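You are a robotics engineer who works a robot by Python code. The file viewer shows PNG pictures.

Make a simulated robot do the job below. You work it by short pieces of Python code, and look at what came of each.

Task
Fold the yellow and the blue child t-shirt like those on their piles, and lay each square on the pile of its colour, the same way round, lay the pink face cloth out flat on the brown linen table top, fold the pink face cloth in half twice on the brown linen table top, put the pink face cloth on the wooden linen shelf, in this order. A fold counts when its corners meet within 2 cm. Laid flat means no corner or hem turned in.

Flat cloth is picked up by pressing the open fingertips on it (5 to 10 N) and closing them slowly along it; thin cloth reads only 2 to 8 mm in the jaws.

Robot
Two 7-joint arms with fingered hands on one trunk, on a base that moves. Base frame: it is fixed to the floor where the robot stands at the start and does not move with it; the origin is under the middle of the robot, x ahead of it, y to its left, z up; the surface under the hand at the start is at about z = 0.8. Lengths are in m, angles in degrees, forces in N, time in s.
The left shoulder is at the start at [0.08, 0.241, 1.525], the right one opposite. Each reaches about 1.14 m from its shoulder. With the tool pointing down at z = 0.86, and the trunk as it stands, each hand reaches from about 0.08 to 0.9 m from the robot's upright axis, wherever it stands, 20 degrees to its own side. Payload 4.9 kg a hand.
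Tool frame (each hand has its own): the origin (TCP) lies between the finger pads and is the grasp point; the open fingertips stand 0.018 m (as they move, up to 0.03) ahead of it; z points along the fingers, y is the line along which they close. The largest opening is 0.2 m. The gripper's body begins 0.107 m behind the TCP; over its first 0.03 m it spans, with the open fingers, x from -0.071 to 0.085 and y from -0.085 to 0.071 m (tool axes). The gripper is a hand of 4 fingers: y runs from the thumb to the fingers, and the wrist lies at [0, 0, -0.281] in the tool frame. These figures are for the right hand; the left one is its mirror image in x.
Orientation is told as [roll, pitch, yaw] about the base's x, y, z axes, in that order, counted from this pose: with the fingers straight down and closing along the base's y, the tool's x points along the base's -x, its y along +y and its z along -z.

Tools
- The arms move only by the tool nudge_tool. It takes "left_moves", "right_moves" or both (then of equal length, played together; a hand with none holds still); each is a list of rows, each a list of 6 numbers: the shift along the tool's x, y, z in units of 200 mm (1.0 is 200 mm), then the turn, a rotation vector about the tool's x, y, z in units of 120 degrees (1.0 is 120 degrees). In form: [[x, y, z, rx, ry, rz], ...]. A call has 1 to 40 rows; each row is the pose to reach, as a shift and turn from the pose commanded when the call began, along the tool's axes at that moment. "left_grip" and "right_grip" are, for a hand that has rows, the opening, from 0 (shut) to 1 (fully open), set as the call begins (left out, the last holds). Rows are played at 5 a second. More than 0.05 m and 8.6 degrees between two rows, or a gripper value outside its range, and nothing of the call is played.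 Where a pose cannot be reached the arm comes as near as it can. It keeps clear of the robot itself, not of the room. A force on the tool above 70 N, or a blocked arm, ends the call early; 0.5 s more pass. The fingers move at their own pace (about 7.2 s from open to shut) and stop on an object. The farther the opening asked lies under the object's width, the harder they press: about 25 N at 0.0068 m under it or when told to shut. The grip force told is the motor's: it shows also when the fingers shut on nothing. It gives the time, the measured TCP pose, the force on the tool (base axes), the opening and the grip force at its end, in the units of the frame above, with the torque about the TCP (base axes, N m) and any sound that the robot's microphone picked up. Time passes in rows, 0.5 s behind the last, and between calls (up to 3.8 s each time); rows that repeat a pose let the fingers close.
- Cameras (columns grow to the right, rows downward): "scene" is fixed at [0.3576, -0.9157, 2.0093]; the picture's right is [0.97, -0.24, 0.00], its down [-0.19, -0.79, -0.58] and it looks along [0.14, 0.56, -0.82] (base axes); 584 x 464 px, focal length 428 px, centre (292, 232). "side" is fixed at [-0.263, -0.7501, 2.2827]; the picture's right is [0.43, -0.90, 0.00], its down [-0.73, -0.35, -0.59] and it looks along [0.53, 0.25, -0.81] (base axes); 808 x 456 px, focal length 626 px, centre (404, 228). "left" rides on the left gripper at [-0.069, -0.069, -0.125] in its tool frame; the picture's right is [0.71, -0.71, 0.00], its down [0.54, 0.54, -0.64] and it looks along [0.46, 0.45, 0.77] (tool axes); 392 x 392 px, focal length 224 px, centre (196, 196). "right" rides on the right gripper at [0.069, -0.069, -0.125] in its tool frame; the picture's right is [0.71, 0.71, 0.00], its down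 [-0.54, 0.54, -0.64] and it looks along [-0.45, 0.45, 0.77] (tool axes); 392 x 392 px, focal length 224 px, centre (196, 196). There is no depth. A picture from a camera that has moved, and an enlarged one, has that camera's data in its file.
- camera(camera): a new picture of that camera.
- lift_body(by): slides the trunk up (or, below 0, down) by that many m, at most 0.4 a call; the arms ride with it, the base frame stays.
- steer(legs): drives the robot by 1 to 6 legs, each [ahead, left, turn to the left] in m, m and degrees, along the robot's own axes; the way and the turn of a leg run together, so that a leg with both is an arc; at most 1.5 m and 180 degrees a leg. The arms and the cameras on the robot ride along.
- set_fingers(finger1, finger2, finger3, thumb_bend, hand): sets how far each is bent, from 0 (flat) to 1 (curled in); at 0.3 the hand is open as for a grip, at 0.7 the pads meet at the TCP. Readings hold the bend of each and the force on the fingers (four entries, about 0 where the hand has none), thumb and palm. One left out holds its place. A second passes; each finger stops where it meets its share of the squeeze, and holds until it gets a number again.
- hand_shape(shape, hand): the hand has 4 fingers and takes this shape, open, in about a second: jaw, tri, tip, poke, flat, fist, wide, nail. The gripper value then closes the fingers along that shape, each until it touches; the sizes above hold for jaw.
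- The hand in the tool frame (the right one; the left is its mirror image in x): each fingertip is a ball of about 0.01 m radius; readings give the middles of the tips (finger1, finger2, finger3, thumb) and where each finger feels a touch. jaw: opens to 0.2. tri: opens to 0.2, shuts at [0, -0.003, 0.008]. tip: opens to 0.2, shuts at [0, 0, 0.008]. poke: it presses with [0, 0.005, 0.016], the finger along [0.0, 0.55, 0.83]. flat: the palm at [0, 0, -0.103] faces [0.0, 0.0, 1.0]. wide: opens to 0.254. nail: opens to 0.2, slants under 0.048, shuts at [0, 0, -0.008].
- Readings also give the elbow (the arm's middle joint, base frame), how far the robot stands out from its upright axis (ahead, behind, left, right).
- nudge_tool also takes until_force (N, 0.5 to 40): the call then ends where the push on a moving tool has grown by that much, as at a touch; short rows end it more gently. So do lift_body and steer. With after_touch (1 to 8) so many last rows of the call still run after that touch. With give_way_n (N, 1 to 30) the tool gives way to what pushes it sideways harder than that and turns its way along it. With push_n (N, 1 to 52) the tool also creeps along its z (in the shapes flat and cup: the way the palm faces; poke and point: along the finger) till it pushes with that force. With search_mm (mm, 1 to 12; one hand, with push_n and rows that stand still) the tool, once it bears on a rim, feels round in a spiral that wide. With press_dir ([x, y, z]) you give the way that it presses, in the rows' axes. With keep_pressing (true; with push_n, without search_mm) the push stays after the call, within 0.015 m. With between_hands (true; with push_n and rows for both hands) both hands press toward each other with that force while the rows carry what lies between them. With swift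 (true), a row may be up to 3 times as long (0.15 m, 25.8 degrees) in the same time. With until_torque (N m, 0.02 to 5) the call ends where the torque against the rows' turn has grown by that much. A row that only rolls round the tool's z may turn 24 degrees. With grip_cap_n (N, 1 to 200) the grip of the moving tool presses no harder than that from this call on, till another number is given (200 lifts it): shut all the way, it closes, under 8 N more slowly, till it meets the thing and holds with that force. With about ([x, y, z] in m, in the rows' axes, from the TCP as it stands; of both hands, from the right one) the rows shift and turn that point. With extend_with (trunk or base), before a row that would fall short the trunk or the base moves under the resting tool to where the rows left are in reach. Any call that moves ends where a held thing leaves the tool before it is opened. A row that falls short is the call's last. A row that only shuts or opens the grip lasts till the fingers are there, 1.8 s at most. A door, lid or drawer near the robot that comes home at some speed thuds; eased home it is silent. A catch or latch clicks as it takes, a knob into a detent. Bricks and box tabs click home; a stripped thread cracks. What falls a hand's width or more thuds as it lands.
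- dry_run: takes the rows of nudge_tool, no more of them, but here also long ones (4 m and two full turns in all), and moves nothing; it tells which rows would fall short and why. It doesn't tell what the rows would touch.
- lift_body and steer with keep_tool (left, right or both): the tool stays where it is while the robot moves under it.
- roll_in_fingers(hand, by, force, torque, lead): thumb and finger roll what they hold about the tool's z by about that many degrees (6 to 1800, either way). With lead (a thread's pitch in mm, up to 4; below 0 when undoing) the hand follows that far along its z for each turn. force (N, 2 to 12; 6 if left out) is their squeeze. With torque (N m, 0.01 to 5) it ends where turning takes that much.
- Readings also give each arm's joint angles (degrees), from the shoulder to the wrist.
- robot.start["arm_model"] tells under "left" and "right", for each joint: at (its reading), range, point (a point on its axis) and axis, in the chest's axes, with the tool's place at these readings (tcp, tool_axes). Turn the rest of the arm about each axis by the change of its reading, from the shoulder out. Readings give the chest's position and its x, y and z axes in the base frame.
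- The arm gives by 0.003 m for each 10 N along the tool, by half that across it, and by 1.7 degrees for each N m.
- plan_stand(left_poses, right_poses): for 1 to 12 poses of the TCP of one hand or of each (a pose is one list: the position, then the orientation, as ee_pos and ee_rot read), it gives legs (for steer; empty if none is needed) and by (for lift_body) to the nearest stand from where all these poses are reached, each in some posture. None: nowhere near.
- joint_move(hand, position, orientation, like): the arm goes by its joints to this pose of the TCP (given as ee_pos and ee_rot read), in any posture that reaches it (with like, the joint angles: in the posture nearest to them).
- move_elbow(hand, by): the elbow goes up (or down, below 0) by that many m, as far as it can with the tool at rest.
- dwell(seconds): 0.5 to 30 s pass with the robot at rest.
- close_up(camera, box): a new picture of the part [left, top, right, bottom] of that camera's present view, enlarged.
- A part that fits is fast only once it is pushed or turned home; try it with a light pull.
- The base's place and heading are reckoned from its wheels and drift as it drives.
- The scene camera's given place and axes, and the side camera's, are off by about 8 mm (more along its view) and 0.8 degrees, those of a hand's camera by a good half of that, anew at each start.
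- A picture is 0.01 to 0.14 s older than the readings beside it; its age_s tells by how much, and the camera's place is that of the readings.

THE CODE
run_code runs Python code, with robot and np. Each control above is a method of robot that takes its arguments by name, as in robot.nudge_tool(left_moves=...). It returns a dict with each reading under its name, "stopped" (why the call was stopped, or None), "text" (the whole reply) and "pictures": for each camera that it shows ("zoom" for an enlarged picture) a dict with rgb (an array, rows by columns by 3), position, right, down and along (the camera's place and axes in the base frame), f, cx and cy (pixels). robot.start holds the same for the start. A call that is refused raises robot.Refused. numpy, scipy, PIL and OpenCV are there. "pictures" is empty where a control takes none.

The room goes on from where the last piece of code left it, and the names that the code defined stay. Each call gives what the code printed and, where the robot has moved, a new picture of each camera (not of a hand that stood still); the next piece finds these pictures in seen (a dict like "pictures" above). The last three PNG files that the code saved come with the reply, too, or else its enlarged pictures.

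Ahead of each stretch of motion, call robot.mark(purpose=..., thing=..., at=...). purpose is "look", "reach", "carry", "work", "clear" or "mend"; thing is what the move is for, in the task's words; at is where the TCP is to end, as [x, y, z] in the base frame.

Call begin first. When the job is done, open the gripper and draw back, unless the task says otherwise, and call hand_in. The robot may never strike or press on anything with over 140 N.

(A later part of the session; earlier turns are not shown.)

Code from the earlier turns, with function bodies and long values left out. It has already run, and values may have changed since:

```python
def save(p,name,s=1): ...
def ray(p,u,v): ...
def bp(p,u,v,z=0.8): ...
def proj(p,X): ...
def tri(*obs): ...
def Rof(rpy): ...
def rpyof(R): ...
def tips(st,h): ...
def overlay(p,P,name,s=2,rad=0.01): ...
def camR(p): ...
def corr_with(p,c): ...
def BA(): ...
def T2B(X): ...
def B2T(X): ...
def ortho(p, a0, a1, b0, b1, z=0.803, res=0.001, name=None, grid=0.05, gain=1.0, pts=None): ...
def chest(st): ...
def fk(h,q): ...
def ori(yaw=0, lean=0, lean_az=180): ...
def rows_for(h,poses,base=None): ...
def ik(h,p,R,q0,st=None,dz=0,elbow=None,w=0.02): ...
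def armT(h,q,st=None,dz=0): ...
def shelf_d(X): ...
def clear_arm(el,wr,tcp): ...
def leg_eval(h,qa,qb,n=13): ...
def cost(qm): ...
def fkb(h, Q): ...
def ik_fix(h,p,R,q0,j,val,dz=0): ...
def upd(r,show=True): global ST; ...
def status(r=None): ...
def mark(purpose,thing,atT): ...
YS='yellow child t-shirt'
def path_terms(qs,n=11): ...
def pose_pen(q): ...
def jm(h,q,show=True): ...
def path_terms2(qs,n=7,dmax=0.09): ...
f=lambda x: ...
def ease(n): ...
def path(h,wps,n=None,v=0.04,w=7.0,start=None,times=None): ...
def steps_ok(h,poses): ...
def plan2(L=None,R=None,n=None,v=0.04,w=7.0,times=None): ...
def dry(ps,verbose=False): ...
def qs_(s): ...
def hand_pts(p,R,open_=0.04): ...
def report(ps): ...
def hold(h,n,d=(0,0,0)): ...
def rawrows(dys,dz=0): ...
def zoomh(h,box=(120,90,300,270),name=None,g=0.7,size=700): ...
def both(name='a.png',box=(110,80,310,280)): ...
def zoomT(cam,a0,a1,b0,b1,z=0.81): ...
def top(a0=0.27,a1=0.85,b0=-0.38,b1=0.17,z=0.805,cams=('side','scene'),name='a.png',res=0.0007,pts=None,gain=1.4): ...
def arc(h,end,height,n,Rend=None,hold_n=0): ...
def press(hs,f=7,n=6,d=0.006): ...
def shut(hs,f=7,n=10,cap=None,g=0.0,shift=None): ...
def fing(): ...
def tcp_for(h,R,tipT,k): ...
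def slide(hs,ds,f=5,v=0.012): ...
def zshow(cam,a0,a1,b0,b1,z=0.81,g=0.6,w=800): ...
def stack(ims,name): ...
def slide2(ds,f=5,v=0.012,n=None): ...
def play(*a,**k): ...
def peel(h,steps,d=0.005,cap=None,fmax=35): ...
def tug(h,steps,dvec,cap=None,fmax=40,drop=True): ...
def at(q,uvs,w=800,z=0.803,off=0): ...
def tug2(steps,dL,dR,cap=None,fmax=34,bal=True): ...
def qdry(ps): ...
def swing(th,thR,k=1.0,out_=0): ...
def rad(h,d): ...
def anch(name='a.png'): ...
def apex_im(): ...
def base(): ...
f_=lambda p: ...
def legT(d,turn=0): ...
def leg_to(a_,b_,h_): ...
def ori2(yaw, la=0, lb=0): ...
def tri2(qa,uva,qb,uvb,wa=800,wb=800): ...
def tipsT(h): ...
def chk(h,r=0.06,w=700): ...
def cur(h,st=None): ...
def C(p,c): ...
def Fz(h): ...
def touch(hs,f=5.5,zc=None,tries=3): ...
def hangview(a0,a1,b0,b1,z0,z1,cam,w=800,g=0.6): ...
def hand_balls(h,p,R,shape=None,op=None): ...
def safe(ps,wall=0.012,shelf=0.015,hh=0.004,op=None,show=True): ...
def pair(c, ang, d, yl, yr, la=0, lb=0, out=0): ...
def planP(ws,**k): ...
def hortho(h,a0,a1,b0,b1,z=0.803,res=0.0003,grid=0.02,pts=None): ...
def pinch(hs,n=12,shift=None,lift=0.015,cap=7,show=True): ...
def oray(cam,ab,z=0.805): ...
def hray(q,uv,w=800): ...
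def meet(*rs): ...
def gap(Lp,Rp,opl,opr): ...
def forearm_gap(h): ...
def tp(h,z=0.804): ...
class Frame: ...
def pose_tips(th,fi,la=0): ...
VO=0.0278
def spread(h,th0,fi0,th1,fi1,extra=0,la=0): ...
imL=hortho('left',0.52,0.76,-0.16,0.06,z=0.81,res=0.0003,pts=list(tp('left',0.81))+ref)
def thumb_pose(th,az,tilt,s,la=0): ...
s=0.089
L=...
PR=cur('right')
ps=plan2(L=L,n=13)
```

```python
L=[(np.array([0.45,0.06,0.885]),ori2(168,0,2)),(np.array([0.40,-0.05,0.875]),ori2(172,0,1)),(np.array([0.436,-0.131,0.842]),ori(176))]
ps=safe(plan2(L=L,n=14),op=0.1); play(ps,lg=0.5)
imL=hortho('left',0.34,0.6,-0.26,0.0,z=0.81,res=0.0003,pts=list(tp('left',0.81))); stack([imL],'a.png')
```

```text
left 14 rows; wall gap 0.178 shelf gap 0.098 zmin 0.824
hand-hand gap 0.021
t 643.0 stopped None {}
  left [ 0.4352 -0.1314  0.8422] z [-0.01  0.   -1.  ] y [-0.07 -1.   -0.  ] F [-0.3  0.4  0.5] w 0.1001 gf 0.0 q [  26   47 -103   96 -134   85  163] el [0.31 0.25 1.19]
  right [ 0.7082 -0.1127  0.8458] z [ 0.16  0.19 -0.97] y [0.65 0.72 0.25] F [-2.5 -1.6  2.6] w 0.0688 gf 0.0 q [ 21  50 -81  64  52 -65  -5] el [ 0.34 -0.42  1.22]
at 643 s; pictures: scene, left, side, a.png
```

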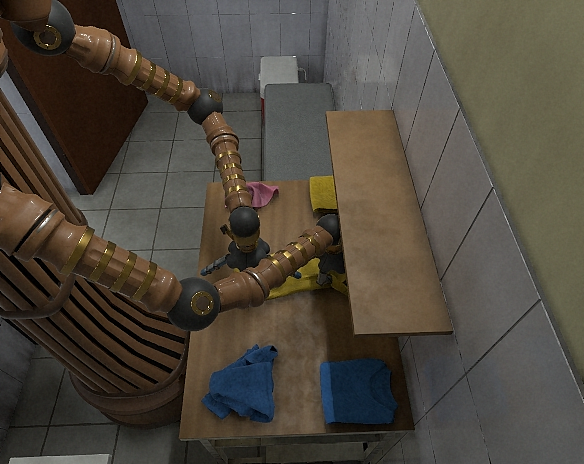

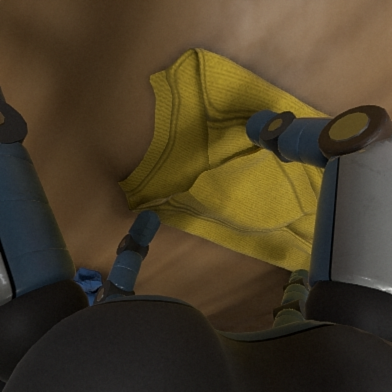

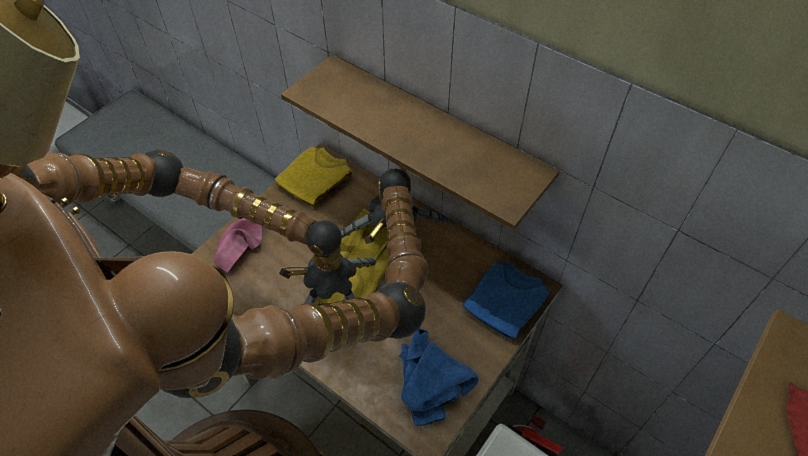

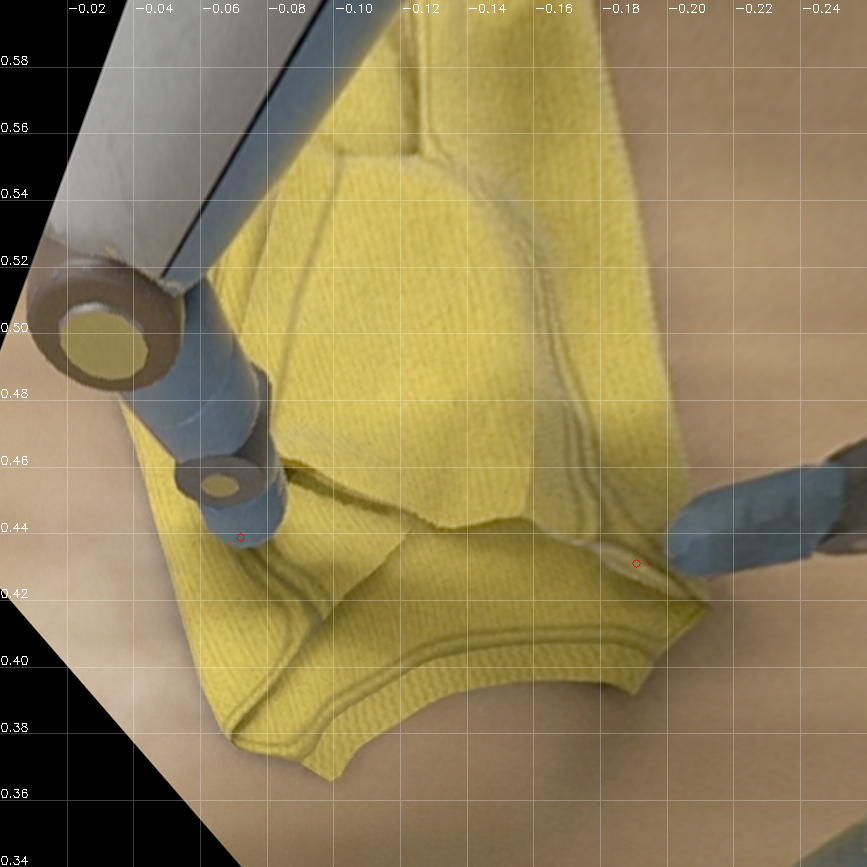

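```python
mark('work',YS,[0.384,-0.086,0.8215])
play(plan2(L=[(np.array([0.446,-0.129,0.8212]),ori(181))],n=5))
W=[thumb_pose((0.70,-0.136,0.828),48,14,s)]
ps=safe(plan2(L=[(np.array([0.384,-0.086,0.8212]),ori(167))],R=W,n=13),op=0.1,shelf=0.01); play(ps)
imh,qh=zoomh('right',(60,40,340,320),size=800)
imR=hortho('right',0.48,0.78,-0.24,0.0,z=0.81,res=0.000375,pts=list(tp('right',0.81))); stack([imh,imR],'c.png')
imL=hortho('left',0.28,0.6,-0.22,0.04,z=0.81,res=0.00035,pts=list(tp('left',0.81))); stack([imL],'a.png')
im2,q2=zshow('scene',0.45,0.73,-0.26,-0.02,w=800); im,q=zshow('side',0.45,0.73,-0.26,-0.02,w=800); stack([im,im2],'b.png')
```

```text
t 644.3 stopped None {}
  left [ 0.4451 -0.1292  0.8222] z [ 0.  0. -1.] y [ 0.01 -1.    0.  ] F [-2.2  0.4  3.7] w 0.1003 gf 0.3 q [  26   46 -102   92 -136   83  165] el [0.3  0.25 1.18]
  right [ 0.7079 -0.1126  0.846 ] z [ 0.16  0.19 -0.97] y [0.65 0.72 0.25] F [-2.4 -1.8  2.5] w 0.0688 gf 0.1 q [ 21  50 -81  64  52 -65  -5] el [ 0.34 -0.42  1.22]
left 13 rows; wall gap 0.275 shelf gap 0.202 zmin 0.803
right 13 rows; wall gap 0.028 shelf gap 0.015 zmin 0.814
hand-hand gap 0.039
t 647.3 stopped None {}
  left [ 0.3859 -0.0856  0.8212] z [ 0.  0. -1.] y [-0.23 -0.97 -0.01] F [0.1 0.7 5. ] w 0.1001 gf 0.0 q [  35   48 -114  103 -137   82  158] el [0.29 0.3  1.19]
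  right [ 0.7276 -0.1049  0.8468] z [ 0.17  0.18 -0.97] y [0.65 0.72 0.24] F [-2.9 -0.3  0. ] w 0.0684 gf 0.0 q [ 18  52 -79  58  53 -64  -7] el [ 0.35 -0.4   1.23]
at 647 s; pictures: scene, right, left, side, c.png, a.png, b.png
```

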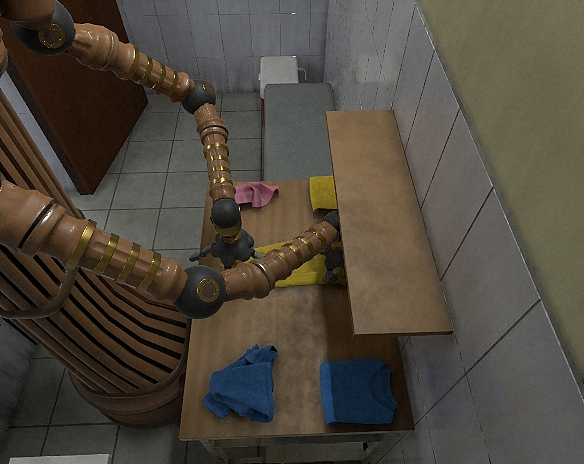

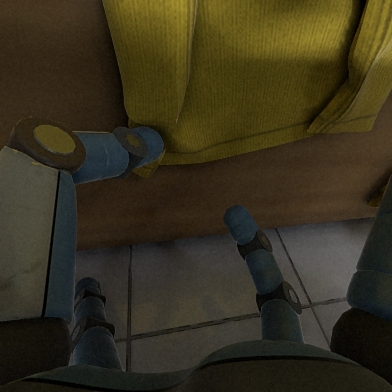

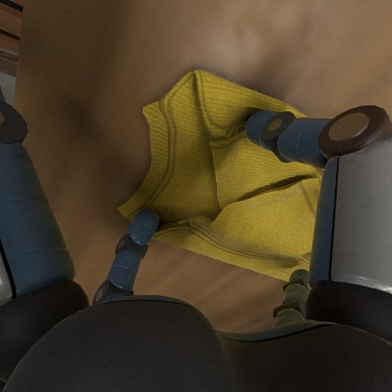

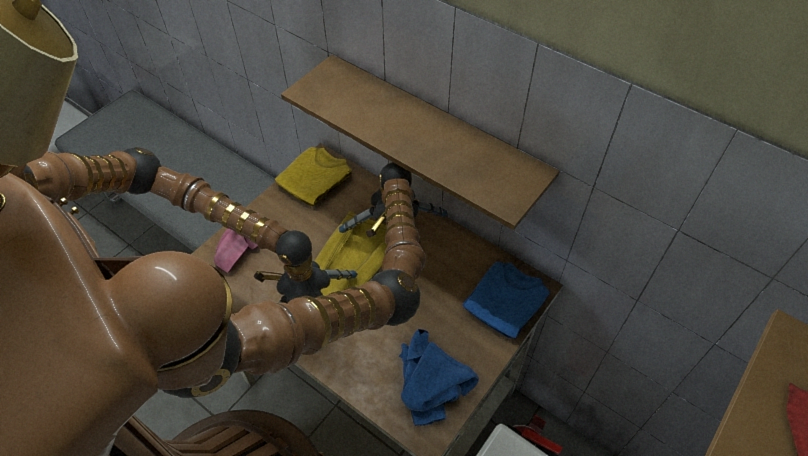

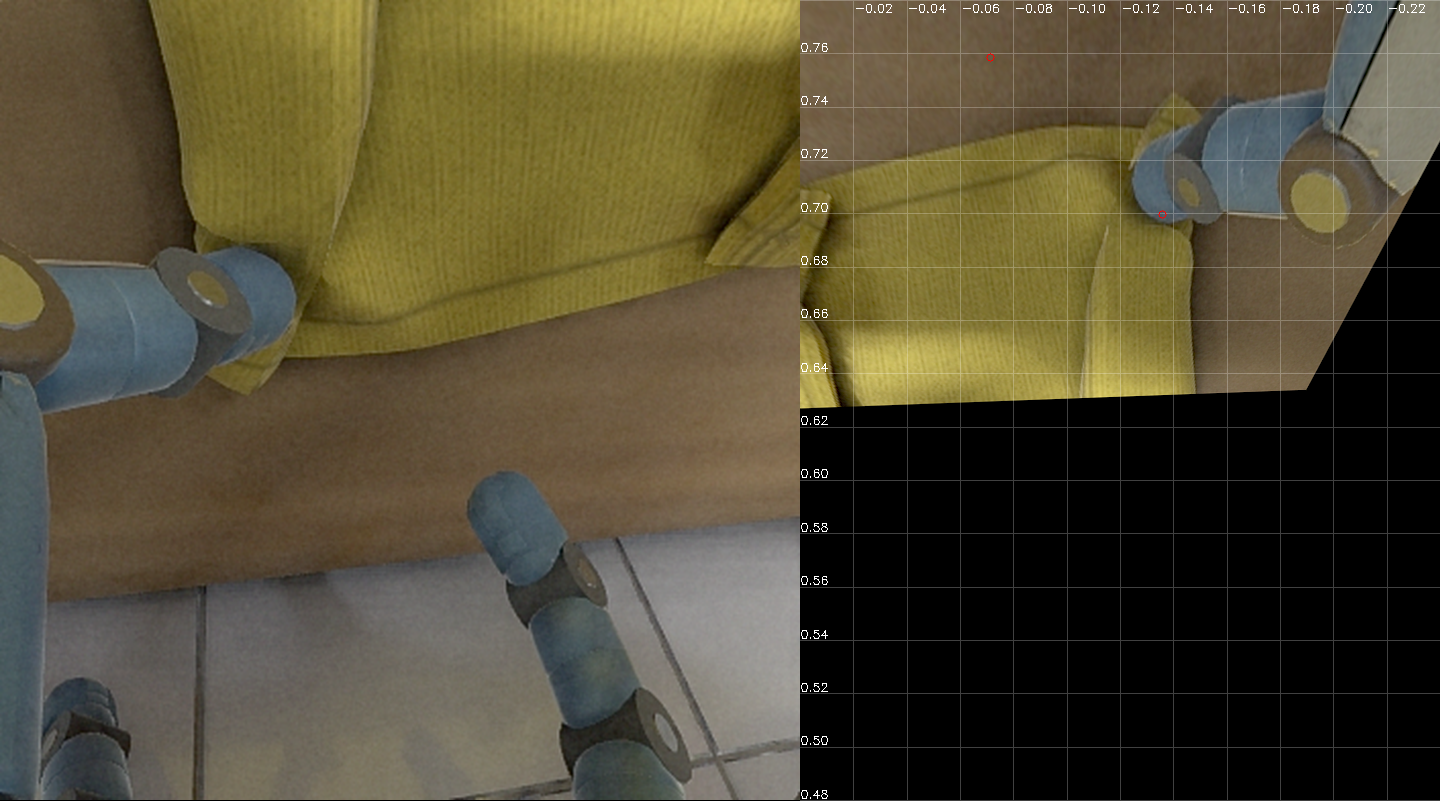

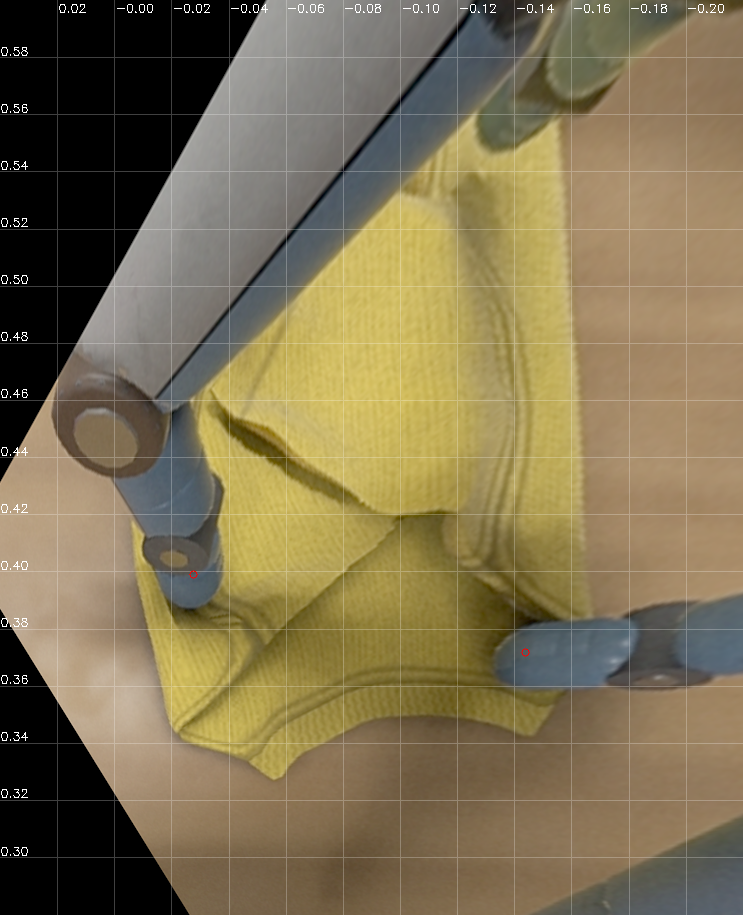

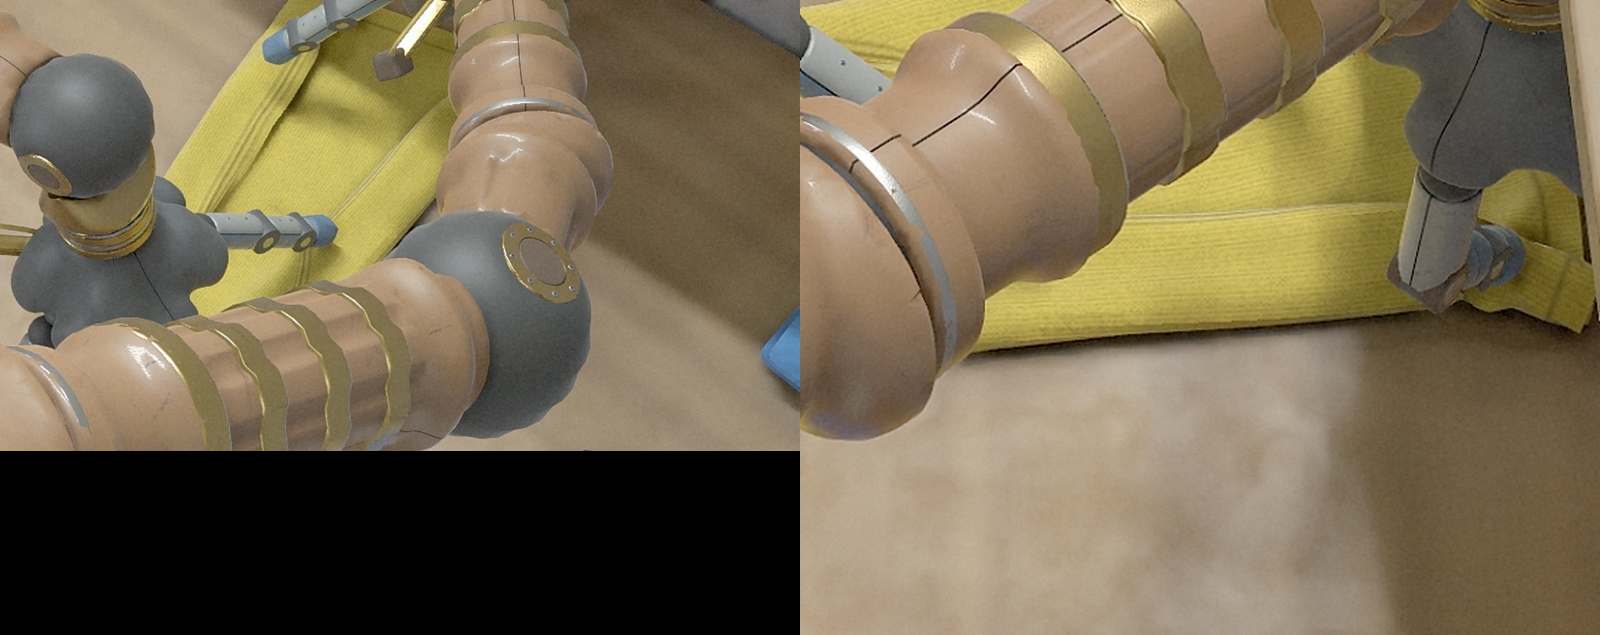

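```python
imh,qh=zoomh('right',(110,90,210,190),size=700); qh=C(qh,'right')
im2,q2=zshow('scene',0.64,0.76,-0.18,-0.08,w=800)
stack([imh,im2],'b.png')
qs=top(0.28,0.8,-0.24,0.1,res=0.0006,name='a.png',z=0.808)
print(tipsT('right').round(4))
```

```text
[[ 0.6179 -0.0089  0.8592]
 [ 0.7583 -0.0715  0.8502]
 [ 0.8336 -0.2052  0.8598]
 [ 0.6996 -0.1359  0.8271]]
at 647 s; pictures: b.png, a.png
```

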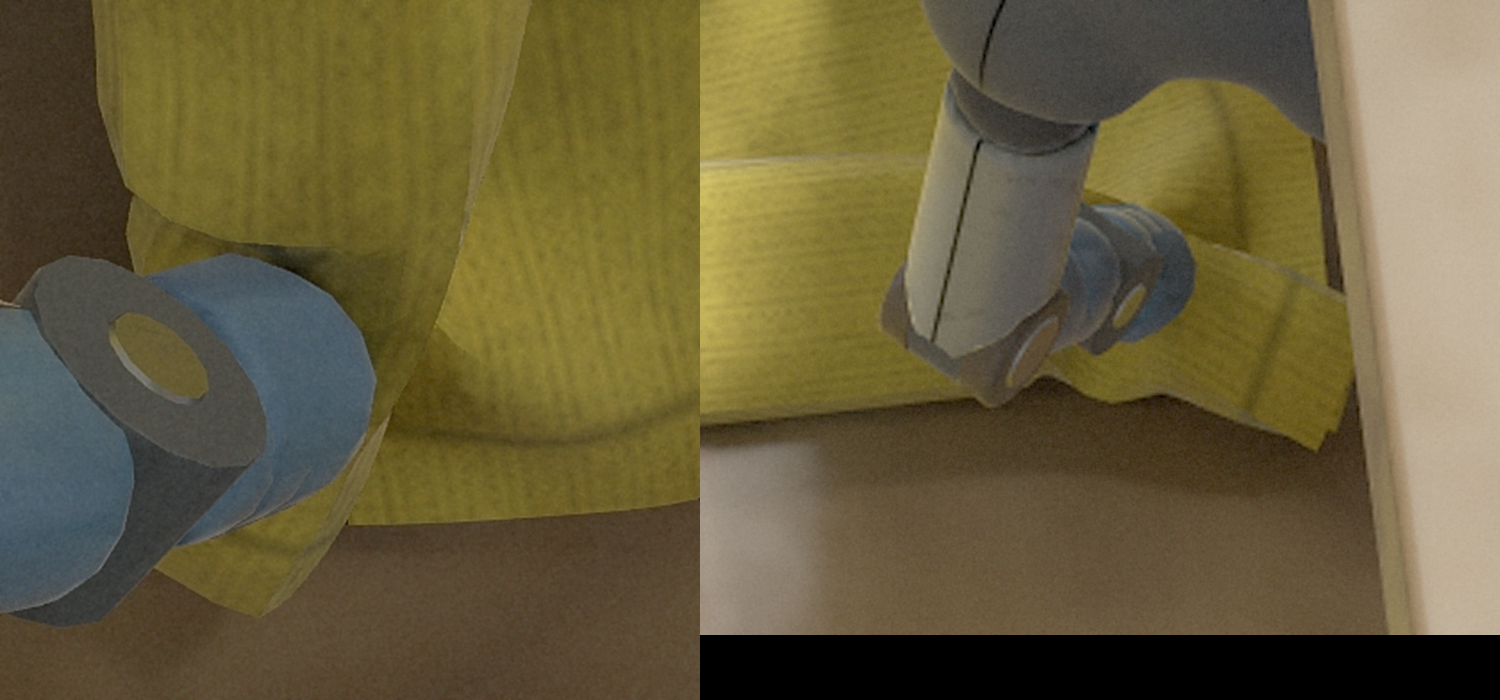

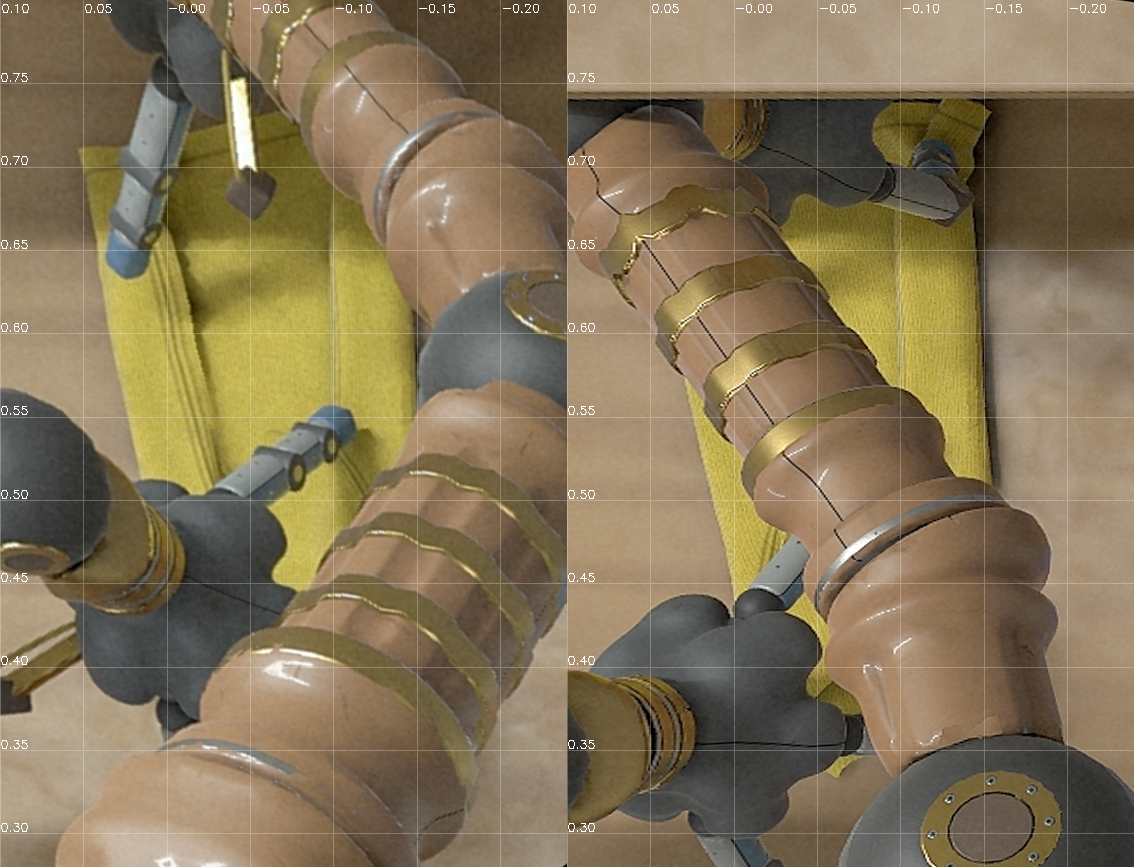

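```python
pL,RL=cur('left')
W=[thumb_pose((0.688,-0.137,0.836),46,14,s,la=-1),thumb_pose((0.665,-0.155,0.846),35,10,s,la=-3),thumb_pose((0.648,-0.17,0.848),50,5,s,la=-3)]
W=[thumb_pose((0.688,-0.137,0.836),48,14,s,la=-1),thumb_pose((0.665,-0.155,0.846),55,10,s,la=-3),thumb_pose((0.648,-0.17,0.848),62,5,s,la=-3)]
L=[(np.array([0.383,-0.086,0.8205]),ori(167)),(np.array([0.365,-0.086,0.8205]),ori(163)),(np.array([0.347,-0.086,0.8205]),ori(159))]
ps=safe(plan2(L=L,R=W,n=11),op=0.1,shelf=0.008); play(ps)
imR=hortho('right',0.48,0.76,-0.24,0.04,z=0.81,res=0.00035,pts=list(tp('right',0.81)))
imL=hortho('left',0.27,0.55,-0.22,0.04,z=0.81,res=0.00035,pts=list(tp('left',0.81))); stack([imL,imR],'a.png')
qs=top(0.26,0.78,-0.24,0.1,res=0.0006,name='b.png',z=0.808)
```

```text
left 11 rows; wall gap 0.337 shelf gap 0.258 zmin 0.802
right 11 rows; wall gap 0.034 shelf gap 0.003 zmin 0.818
Traceback (most recent call last):
  File "code228", line 5, in <module>
    ps=safe(plan2(L=L,R=W,n=11),op=0.1,shelf=0.008); play(ps)
  File "code131", line 19, in safe
    assert w>wall and s>shelf
           ^^^^^^^^^^^^^^^^^^
AssertionError
at 647 s; pictures: none, as the robot has not moved
```

```python
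W=[thumb_pose((0.686,-0.137,0.835),48,14,s,la=-2),thumb_pose((0.655,-0.155,0.842),55,12,s,la=-5),thumb_pose((0.628,-0.172,0.842),62,8,s,la=-5)]
ps=safe(plan2(L=L,R=W,n=11),op=0.1,shelf=0.008); play(ps)
imR=hortho('right',0.48,0.76,-0.24,0.04,z=0.81,res=0.00035,pts=list(tp('right',0.81)))
imL=hortho('left',0.27,0.55,-0.22,0.04,z=0.81,res=0.00035,pts=list(tp('left',0.81))); stack([imL,imR],'a.png')
qs=top(0.26,0.78,-0.24,0.1,res=0.0006,name='b.png',z=0.808)
```

```text
left 11 rows; wall gap 0.337 shelf gap 0.258 zmin 0.802
right 11 rows; wall gap 0.034 shelf gap 0.010 zmin 0.817
hand-hand gap 0.057
t 650.6 stopped None {}
  left [ 0.3466 -0.0859  0.8212] z [ 0.  0. -1.] y [-0.36 -0.93 -0.  ] F [1.2 0.8 3.5] w 0.1003 gf 0.1 q [  35   49 -118  107 -138   82  155] el [0.29 0.31 1.2 ]
  right [ 0.6477 -0.133   0.856 ] z [ 0.13  0.09 -0.99] y [0.46 0.88 0.14] F [0.2 0.9 1.1] w 0.0683 gf 0.0 q [ 28  50 -89  77  48 -73 -10] el [ 0.33 -0.46  1.22]
at 651 s; pictures: scene, right, left, side, a.png, b.png
```

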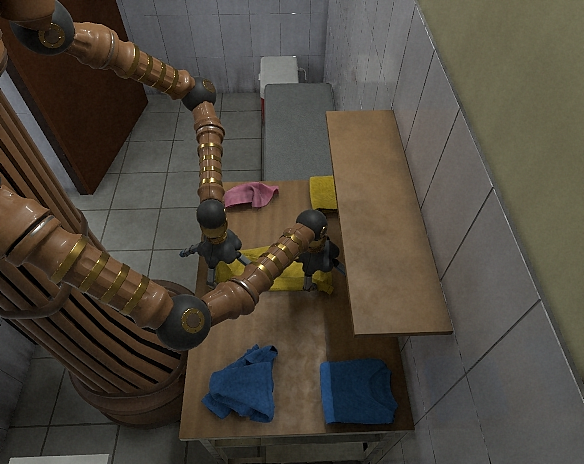

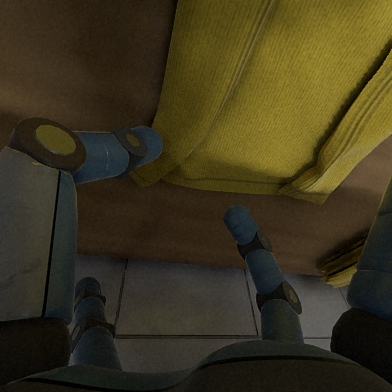

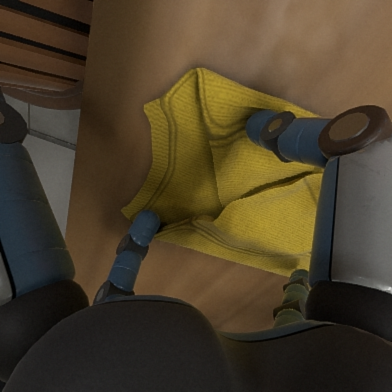

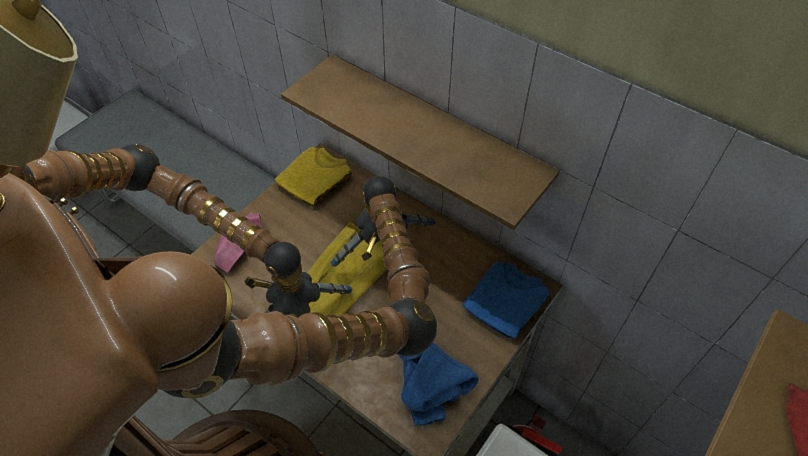

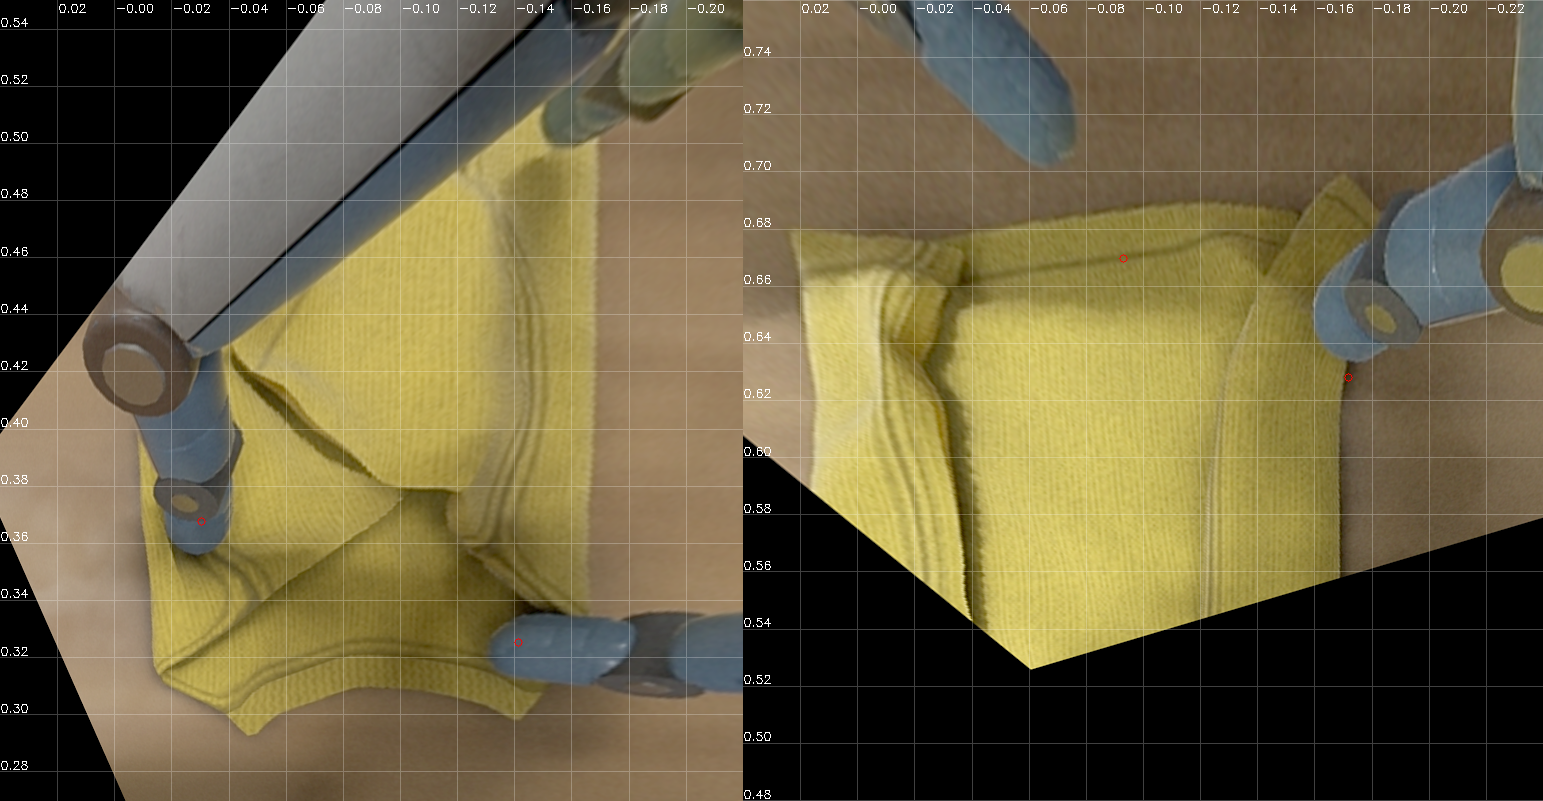

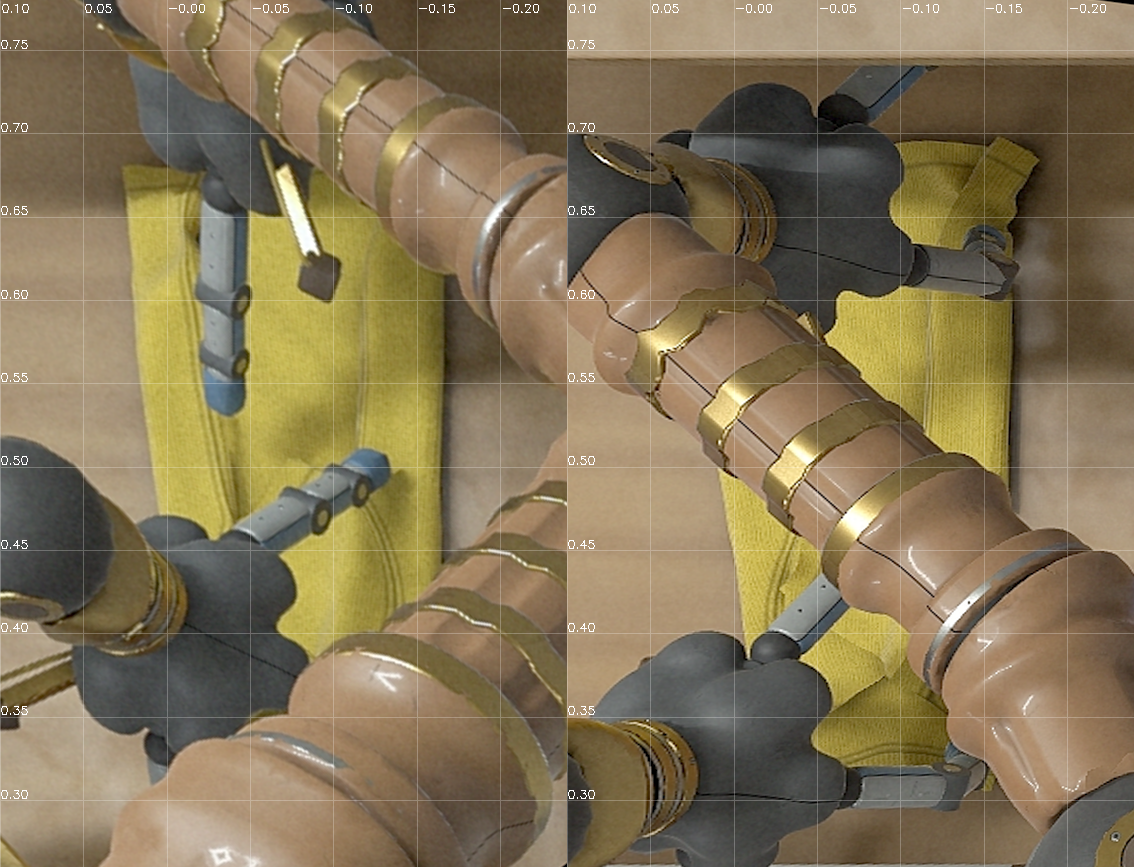

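```python
pL,RL=cur('left')
L=[(pL+[0,0,0.02],RL),(np.array([0.35,-0.02,0.87]),ori(140)),(np.array([0.36,0.05,0.88]),ori(120)),(np.array([0.36,0.06,0.88]),ori(115))]
th0=np.array([0.633,-0.1845,0.8140]); fi0=np.array([0.637,-0.1155,0.8148])
P0=pose_tips(th0,fi0,la=-1)
pR,RR=cur('right')
R_=[(pR+[-0.002,-0.002,-0.002],RR),(P0[0]+[0,0,0.027],ori2(-10,-3,-1)),(P0[0]+[0,0,0.015],P0[1]),P0]
ps=plan2(L=L,R=R_,n=14,times=[0.18,0.55,0.8,1])
mark('reach',YS,P0[0])
play(safe(ps,op=0.07,shelf=0.008),lg=0.3,rg_=0.245)
print(tipsT('right').round(4),forearm_gap('right'))
imR=hortho('right',0.52,0.74,-0.24,0.0,z=0.81,res=0.0003,pts=list(tp('right',0.81)))
im2,q2=zshow('scene',0.56,0.72,-0.2,-0.06,w=800)
stack([imR,im2],'a.png')
```

```text
left 14 rows; wall gap 0.380 shelf gap 0.272 zmin 0.808
right 14 rows; wall gap 0.083 shelf gap 0.029 zmin 0.804
hand-hand gap 0.011
t 653.8 stopped None {}
  left [0.3594 0.0609 0.8775] z [-0.01 -0.01 -1.  ] y [-0.91 -0.42  0.01] F [ 0.2  0.4 -0.5] w 0.0602 gf 0.0 q [  47   71 -130  120 -129   69  112] el [0.31 0.43 1.33]
  right [ 0.6358 -0.1501  0.8219] z [ 0.02  0.01 -1.  ] y [0.06 1.   0.01] F [ 1.1 -1.   2.5] w 0.0472 gf 0.0 q [ 24  54 -93  68  56 -74 -36] el [ 0.35 -0.44  1.24]
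[[ 0.4903 -0.1422  0.8335]
 [ 0.6383 -0.1164  0.8141]
 [ 0.7804 -0.1579  0.8362]
 [ 0.6335 -0.1847  0.8127]] 0.044
at 654 s; pictures: scene, right, left, side, a.png
```

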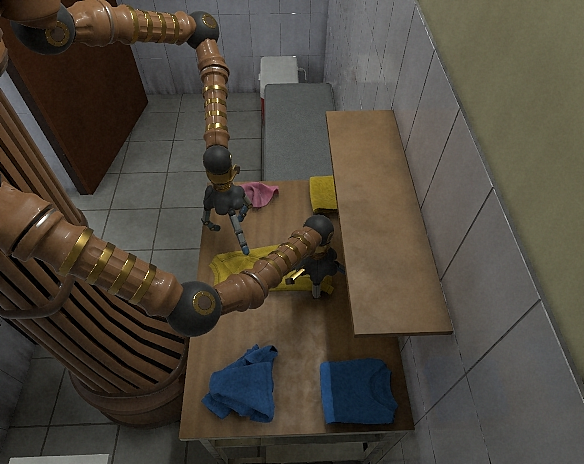

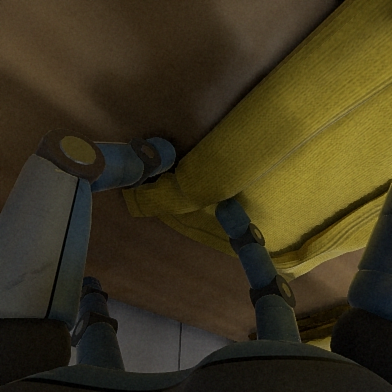

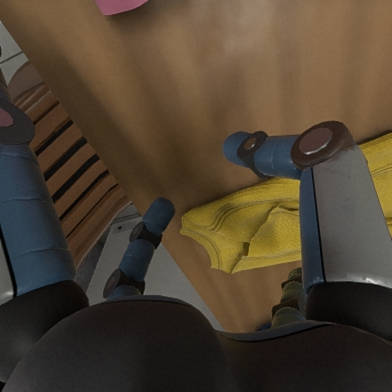

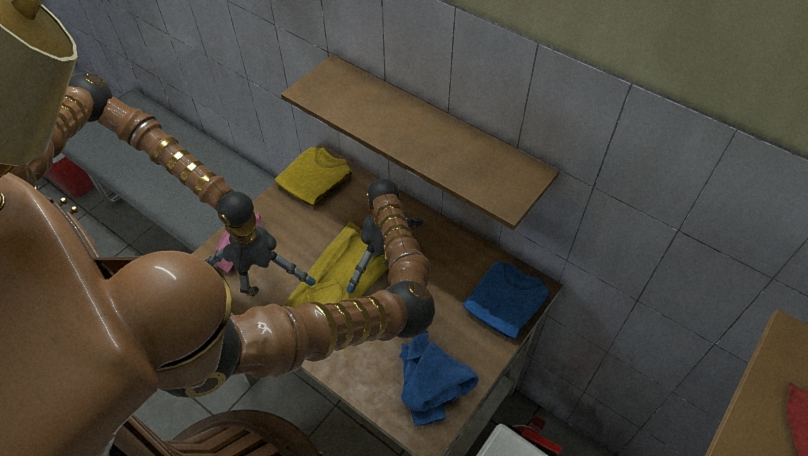

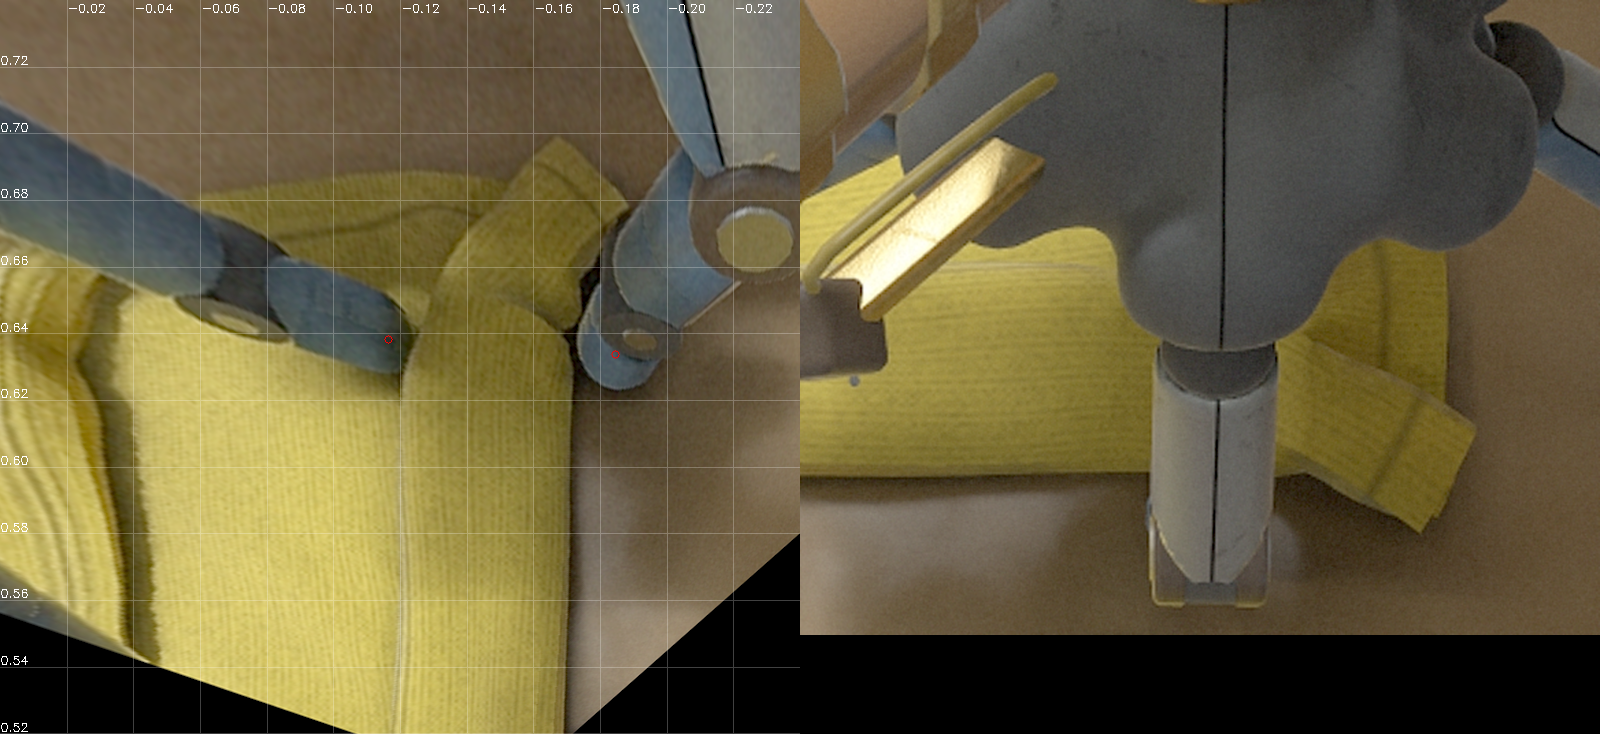

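```python
T=tipsT('right'); th0,fi0=T[3],T[1]
ps=[]; s0=np.linalg.norm(th0-fi0)
for i in range(12):
    s=max(0.02,s0-VO*0.2*(i+1)); k=(s0-s)/(s0-0.02)
    fi=fi0+np.array([-0.002,-0.019*min(1,1.5*k),0.009*k**1.5+0.0008])
    ang=np.radians(26*min(1,1.7*k)**0.9); u=np.array([-0.06,-np.cos(ang),np.sin(ang)]); u/=np.linalg.norm(u)
    ps.append(pose_tips(fi+u*s,fi,la=-1)); print((fi+u*s).round(3),end=' ')
print(steps_ok('right',ps))
mark('work',YS,ps[-1][0])
play(safe({'right':ps},op=0.0,shelf=0.008),rg_=0,grip_cap_n=7); fing()
p,R=cur('right')
play(safe(plan2(R=[(p+[0,0.006,0.012],R)],n=4),shelf=0.008))
imh,qh=zoomh('right',(90,70,290,270),size=733)
im2,q2=zshow('scene',0.54,0.72,-0.2,-0.04,w=800)
stack([imh,im2],'a.png')
```

```text
[ 0.632 -0.182  0.822] [ 0.633 -0.179  0.827] [ 0.633 -0.176  0.831] [ 0.633 -0.173  0.834] [ 0.634 -0.169  0.836] [ 0.634 -0.167  0.835] [ 0.634 -0.162  0.834] [ 0.635 -0.157  0.833] [ 0.635 -0.153  0.833] [ 0.635 -0.153  0.833] [ 0.635 -0.153  0.833] [ 0.635 -0.153  0.833] (np.float64(0.004839486060781152), np.float64(6.656058038306663))
right 12 rows; wall gap 0.081 shelf gap 0.041 zmin 0.807
hand-hand gap 0.072
t 657.4 stopped None {}
  left [0.3594 0.0612 0.8772] z [-0.01 -0.01 -1.  ] y [-0.9  -0.43  0.01] F [ 0.4  0.6 -0.1] w 0.0602 gf 0.0 q [  47   71 -130  120 -129   69  113] el [0.31 0.43 1.33]
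  right [ 0.6346 -0.1411  0.8363] z [-0.01 -0.44 -0.9 ] y [ 0.06  0.9  -0.44] F [ 0.1 -1.6  0. ] w 0.0 gf 6.6 q [  3  59 -96  51  53 -89 -29] el [ 0.39 -0.31  1.27]
  left ff [0.0, 0.1, 0.0, 0.0, 0.1, 0.1] tips [[-145, 0, -12], [-1, 40, 9], [145, 0, -12], [0, -40, 8]]
  right ff [0.0, 0.1, 0.0, 0.0, 0.1, 0.1] tips [[115, 0, 6], [0, 8, 12], [-120, 0, 5], [0, -11, 11]]
right 4 rows; wall gap 0.083 shelf gap 0.043 zmin 0.817
hand-hand gap 0.066
t 658.5 stopped None {}
  left [0.3594 0.0612 0.8772] z [-0.01 -0.01 -1.  ] y [-0.9  -0.43  0.01] F [ 0.4  0.5 -0.1] w 0.0602 gf 0.1 q [  47   71 -130  120 -129   69  113] el [0.31 0.43 1.33]
  right [ 0.6351 -0.136   0.8479] z [-0.01 -0.44 -0.9 ] y [ 0.06  0.9  -0.44] F [-0.6 -0.1 -0.5] w 0.0 gf 7.0 q [  3  59 -95  53  53 -90 -28] el [ 0.39 -0.31  1.27]
at 658 s; pictures: scene, right, side, a.png
```

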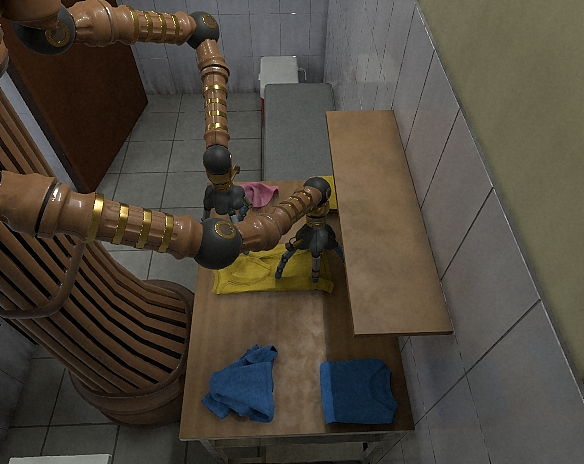

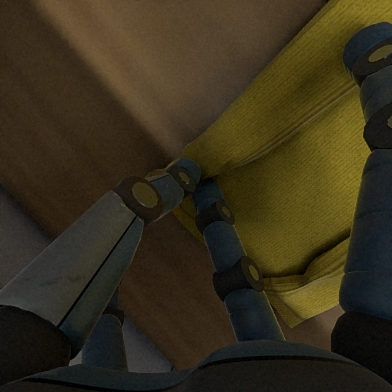

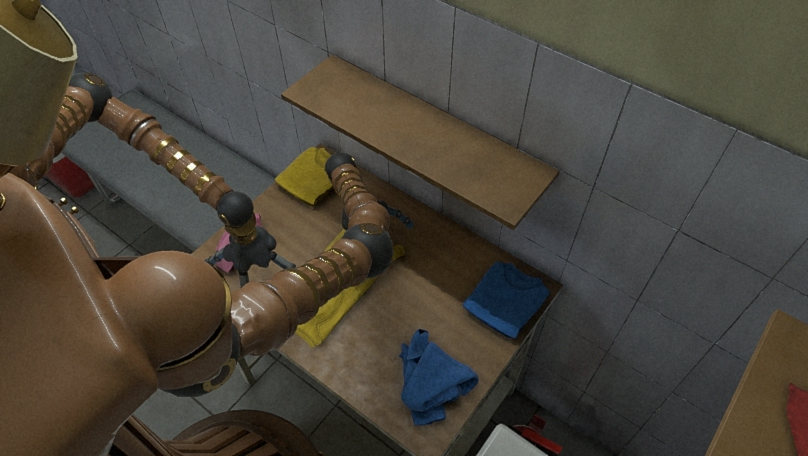

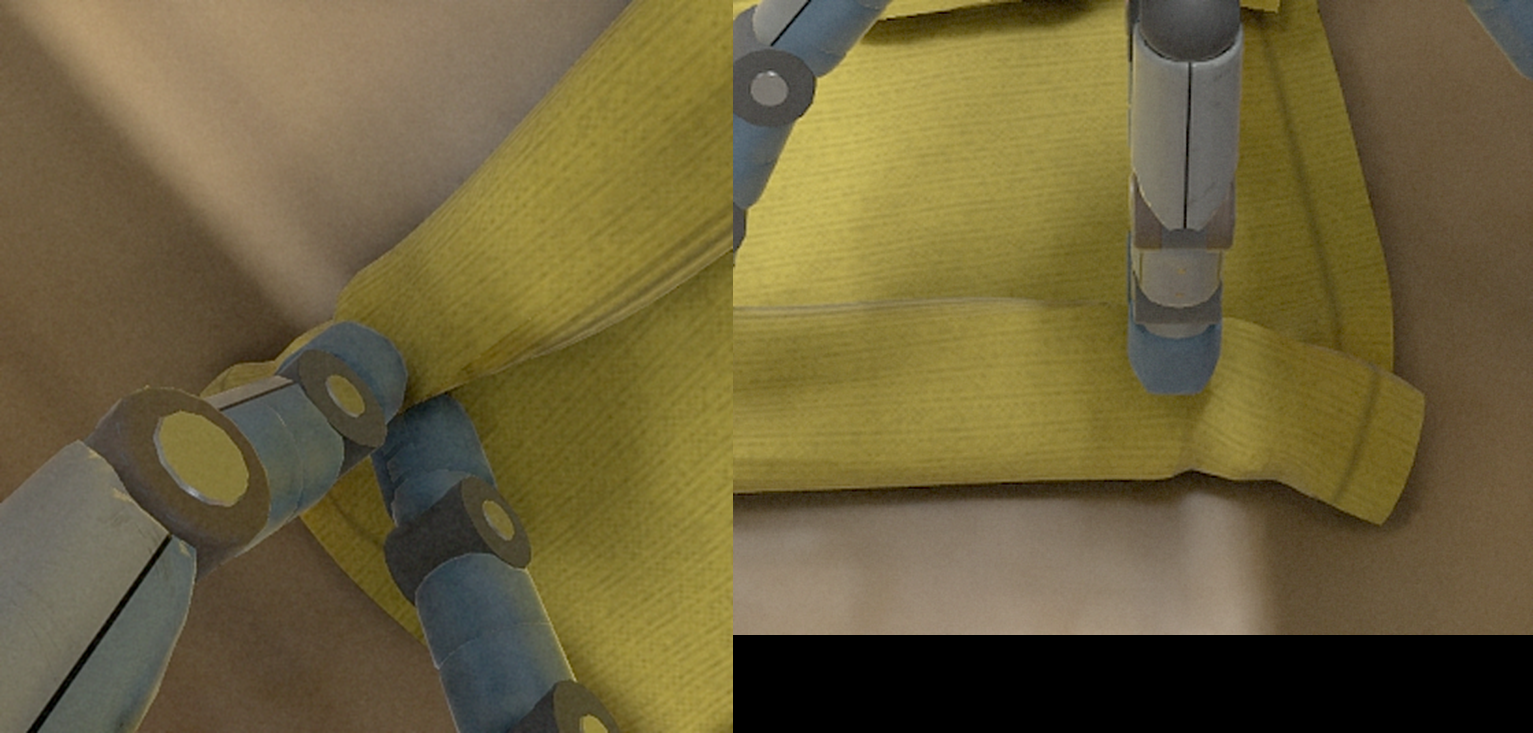

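```python
p,R=cur('right')
R_=[(np.array([0.636,-0.122,0.866]),R),(np.array([0.635,-0.10,0.863]),R),(np.array([0.633,-0.083,0.838]),R)]
mark('work',YS,R_[-1][0])
play(safe(plan2(R=R_,n=10),shelf=0.008))
imR=hortho('right',0.52,0.74,-0.22,0.04,z=0.81,res=0.0003,pts=list(tp('right',0.81)))
im2,q2=zshow('scene',0.54,0.72,-0.2,0.04,w=800)
stack([imR,im2],'a.png')
qs=top(0.26,0.78,-0.24,0.1,res=0.0006,name='b.png',z=0.808)
```

```text
right 10 rows; wall gap 0.081 shelf gap 0.027 zmin 0.816
hand-hand gap 0.052
t 660.9 stopped None {}
  left [0.3594 0.0612 0.8772] z [-0.01 -0.01 -1.  ] y [-0.9  -0.43  0.01] F [0.9 0.1 0.3] w 0.0602 gf 0.1 q [  47   71 -130  120 -129   69  113] el [0.31 0.43 1.33]
  right [ 0.6331 -0.0825  0.8379] z [-0.01 -0.44 -0.9 ] y [ 0.06  0.9  -0.44] F [-2.  -1.8 -0.7] w 0.0 gf 6.5 q [ -7  59 -93  42  55 -88 -29] el [ 0.38 -0.24  1.27]
at 661 s; pictures: scene, right, side, a.png, b.png
```

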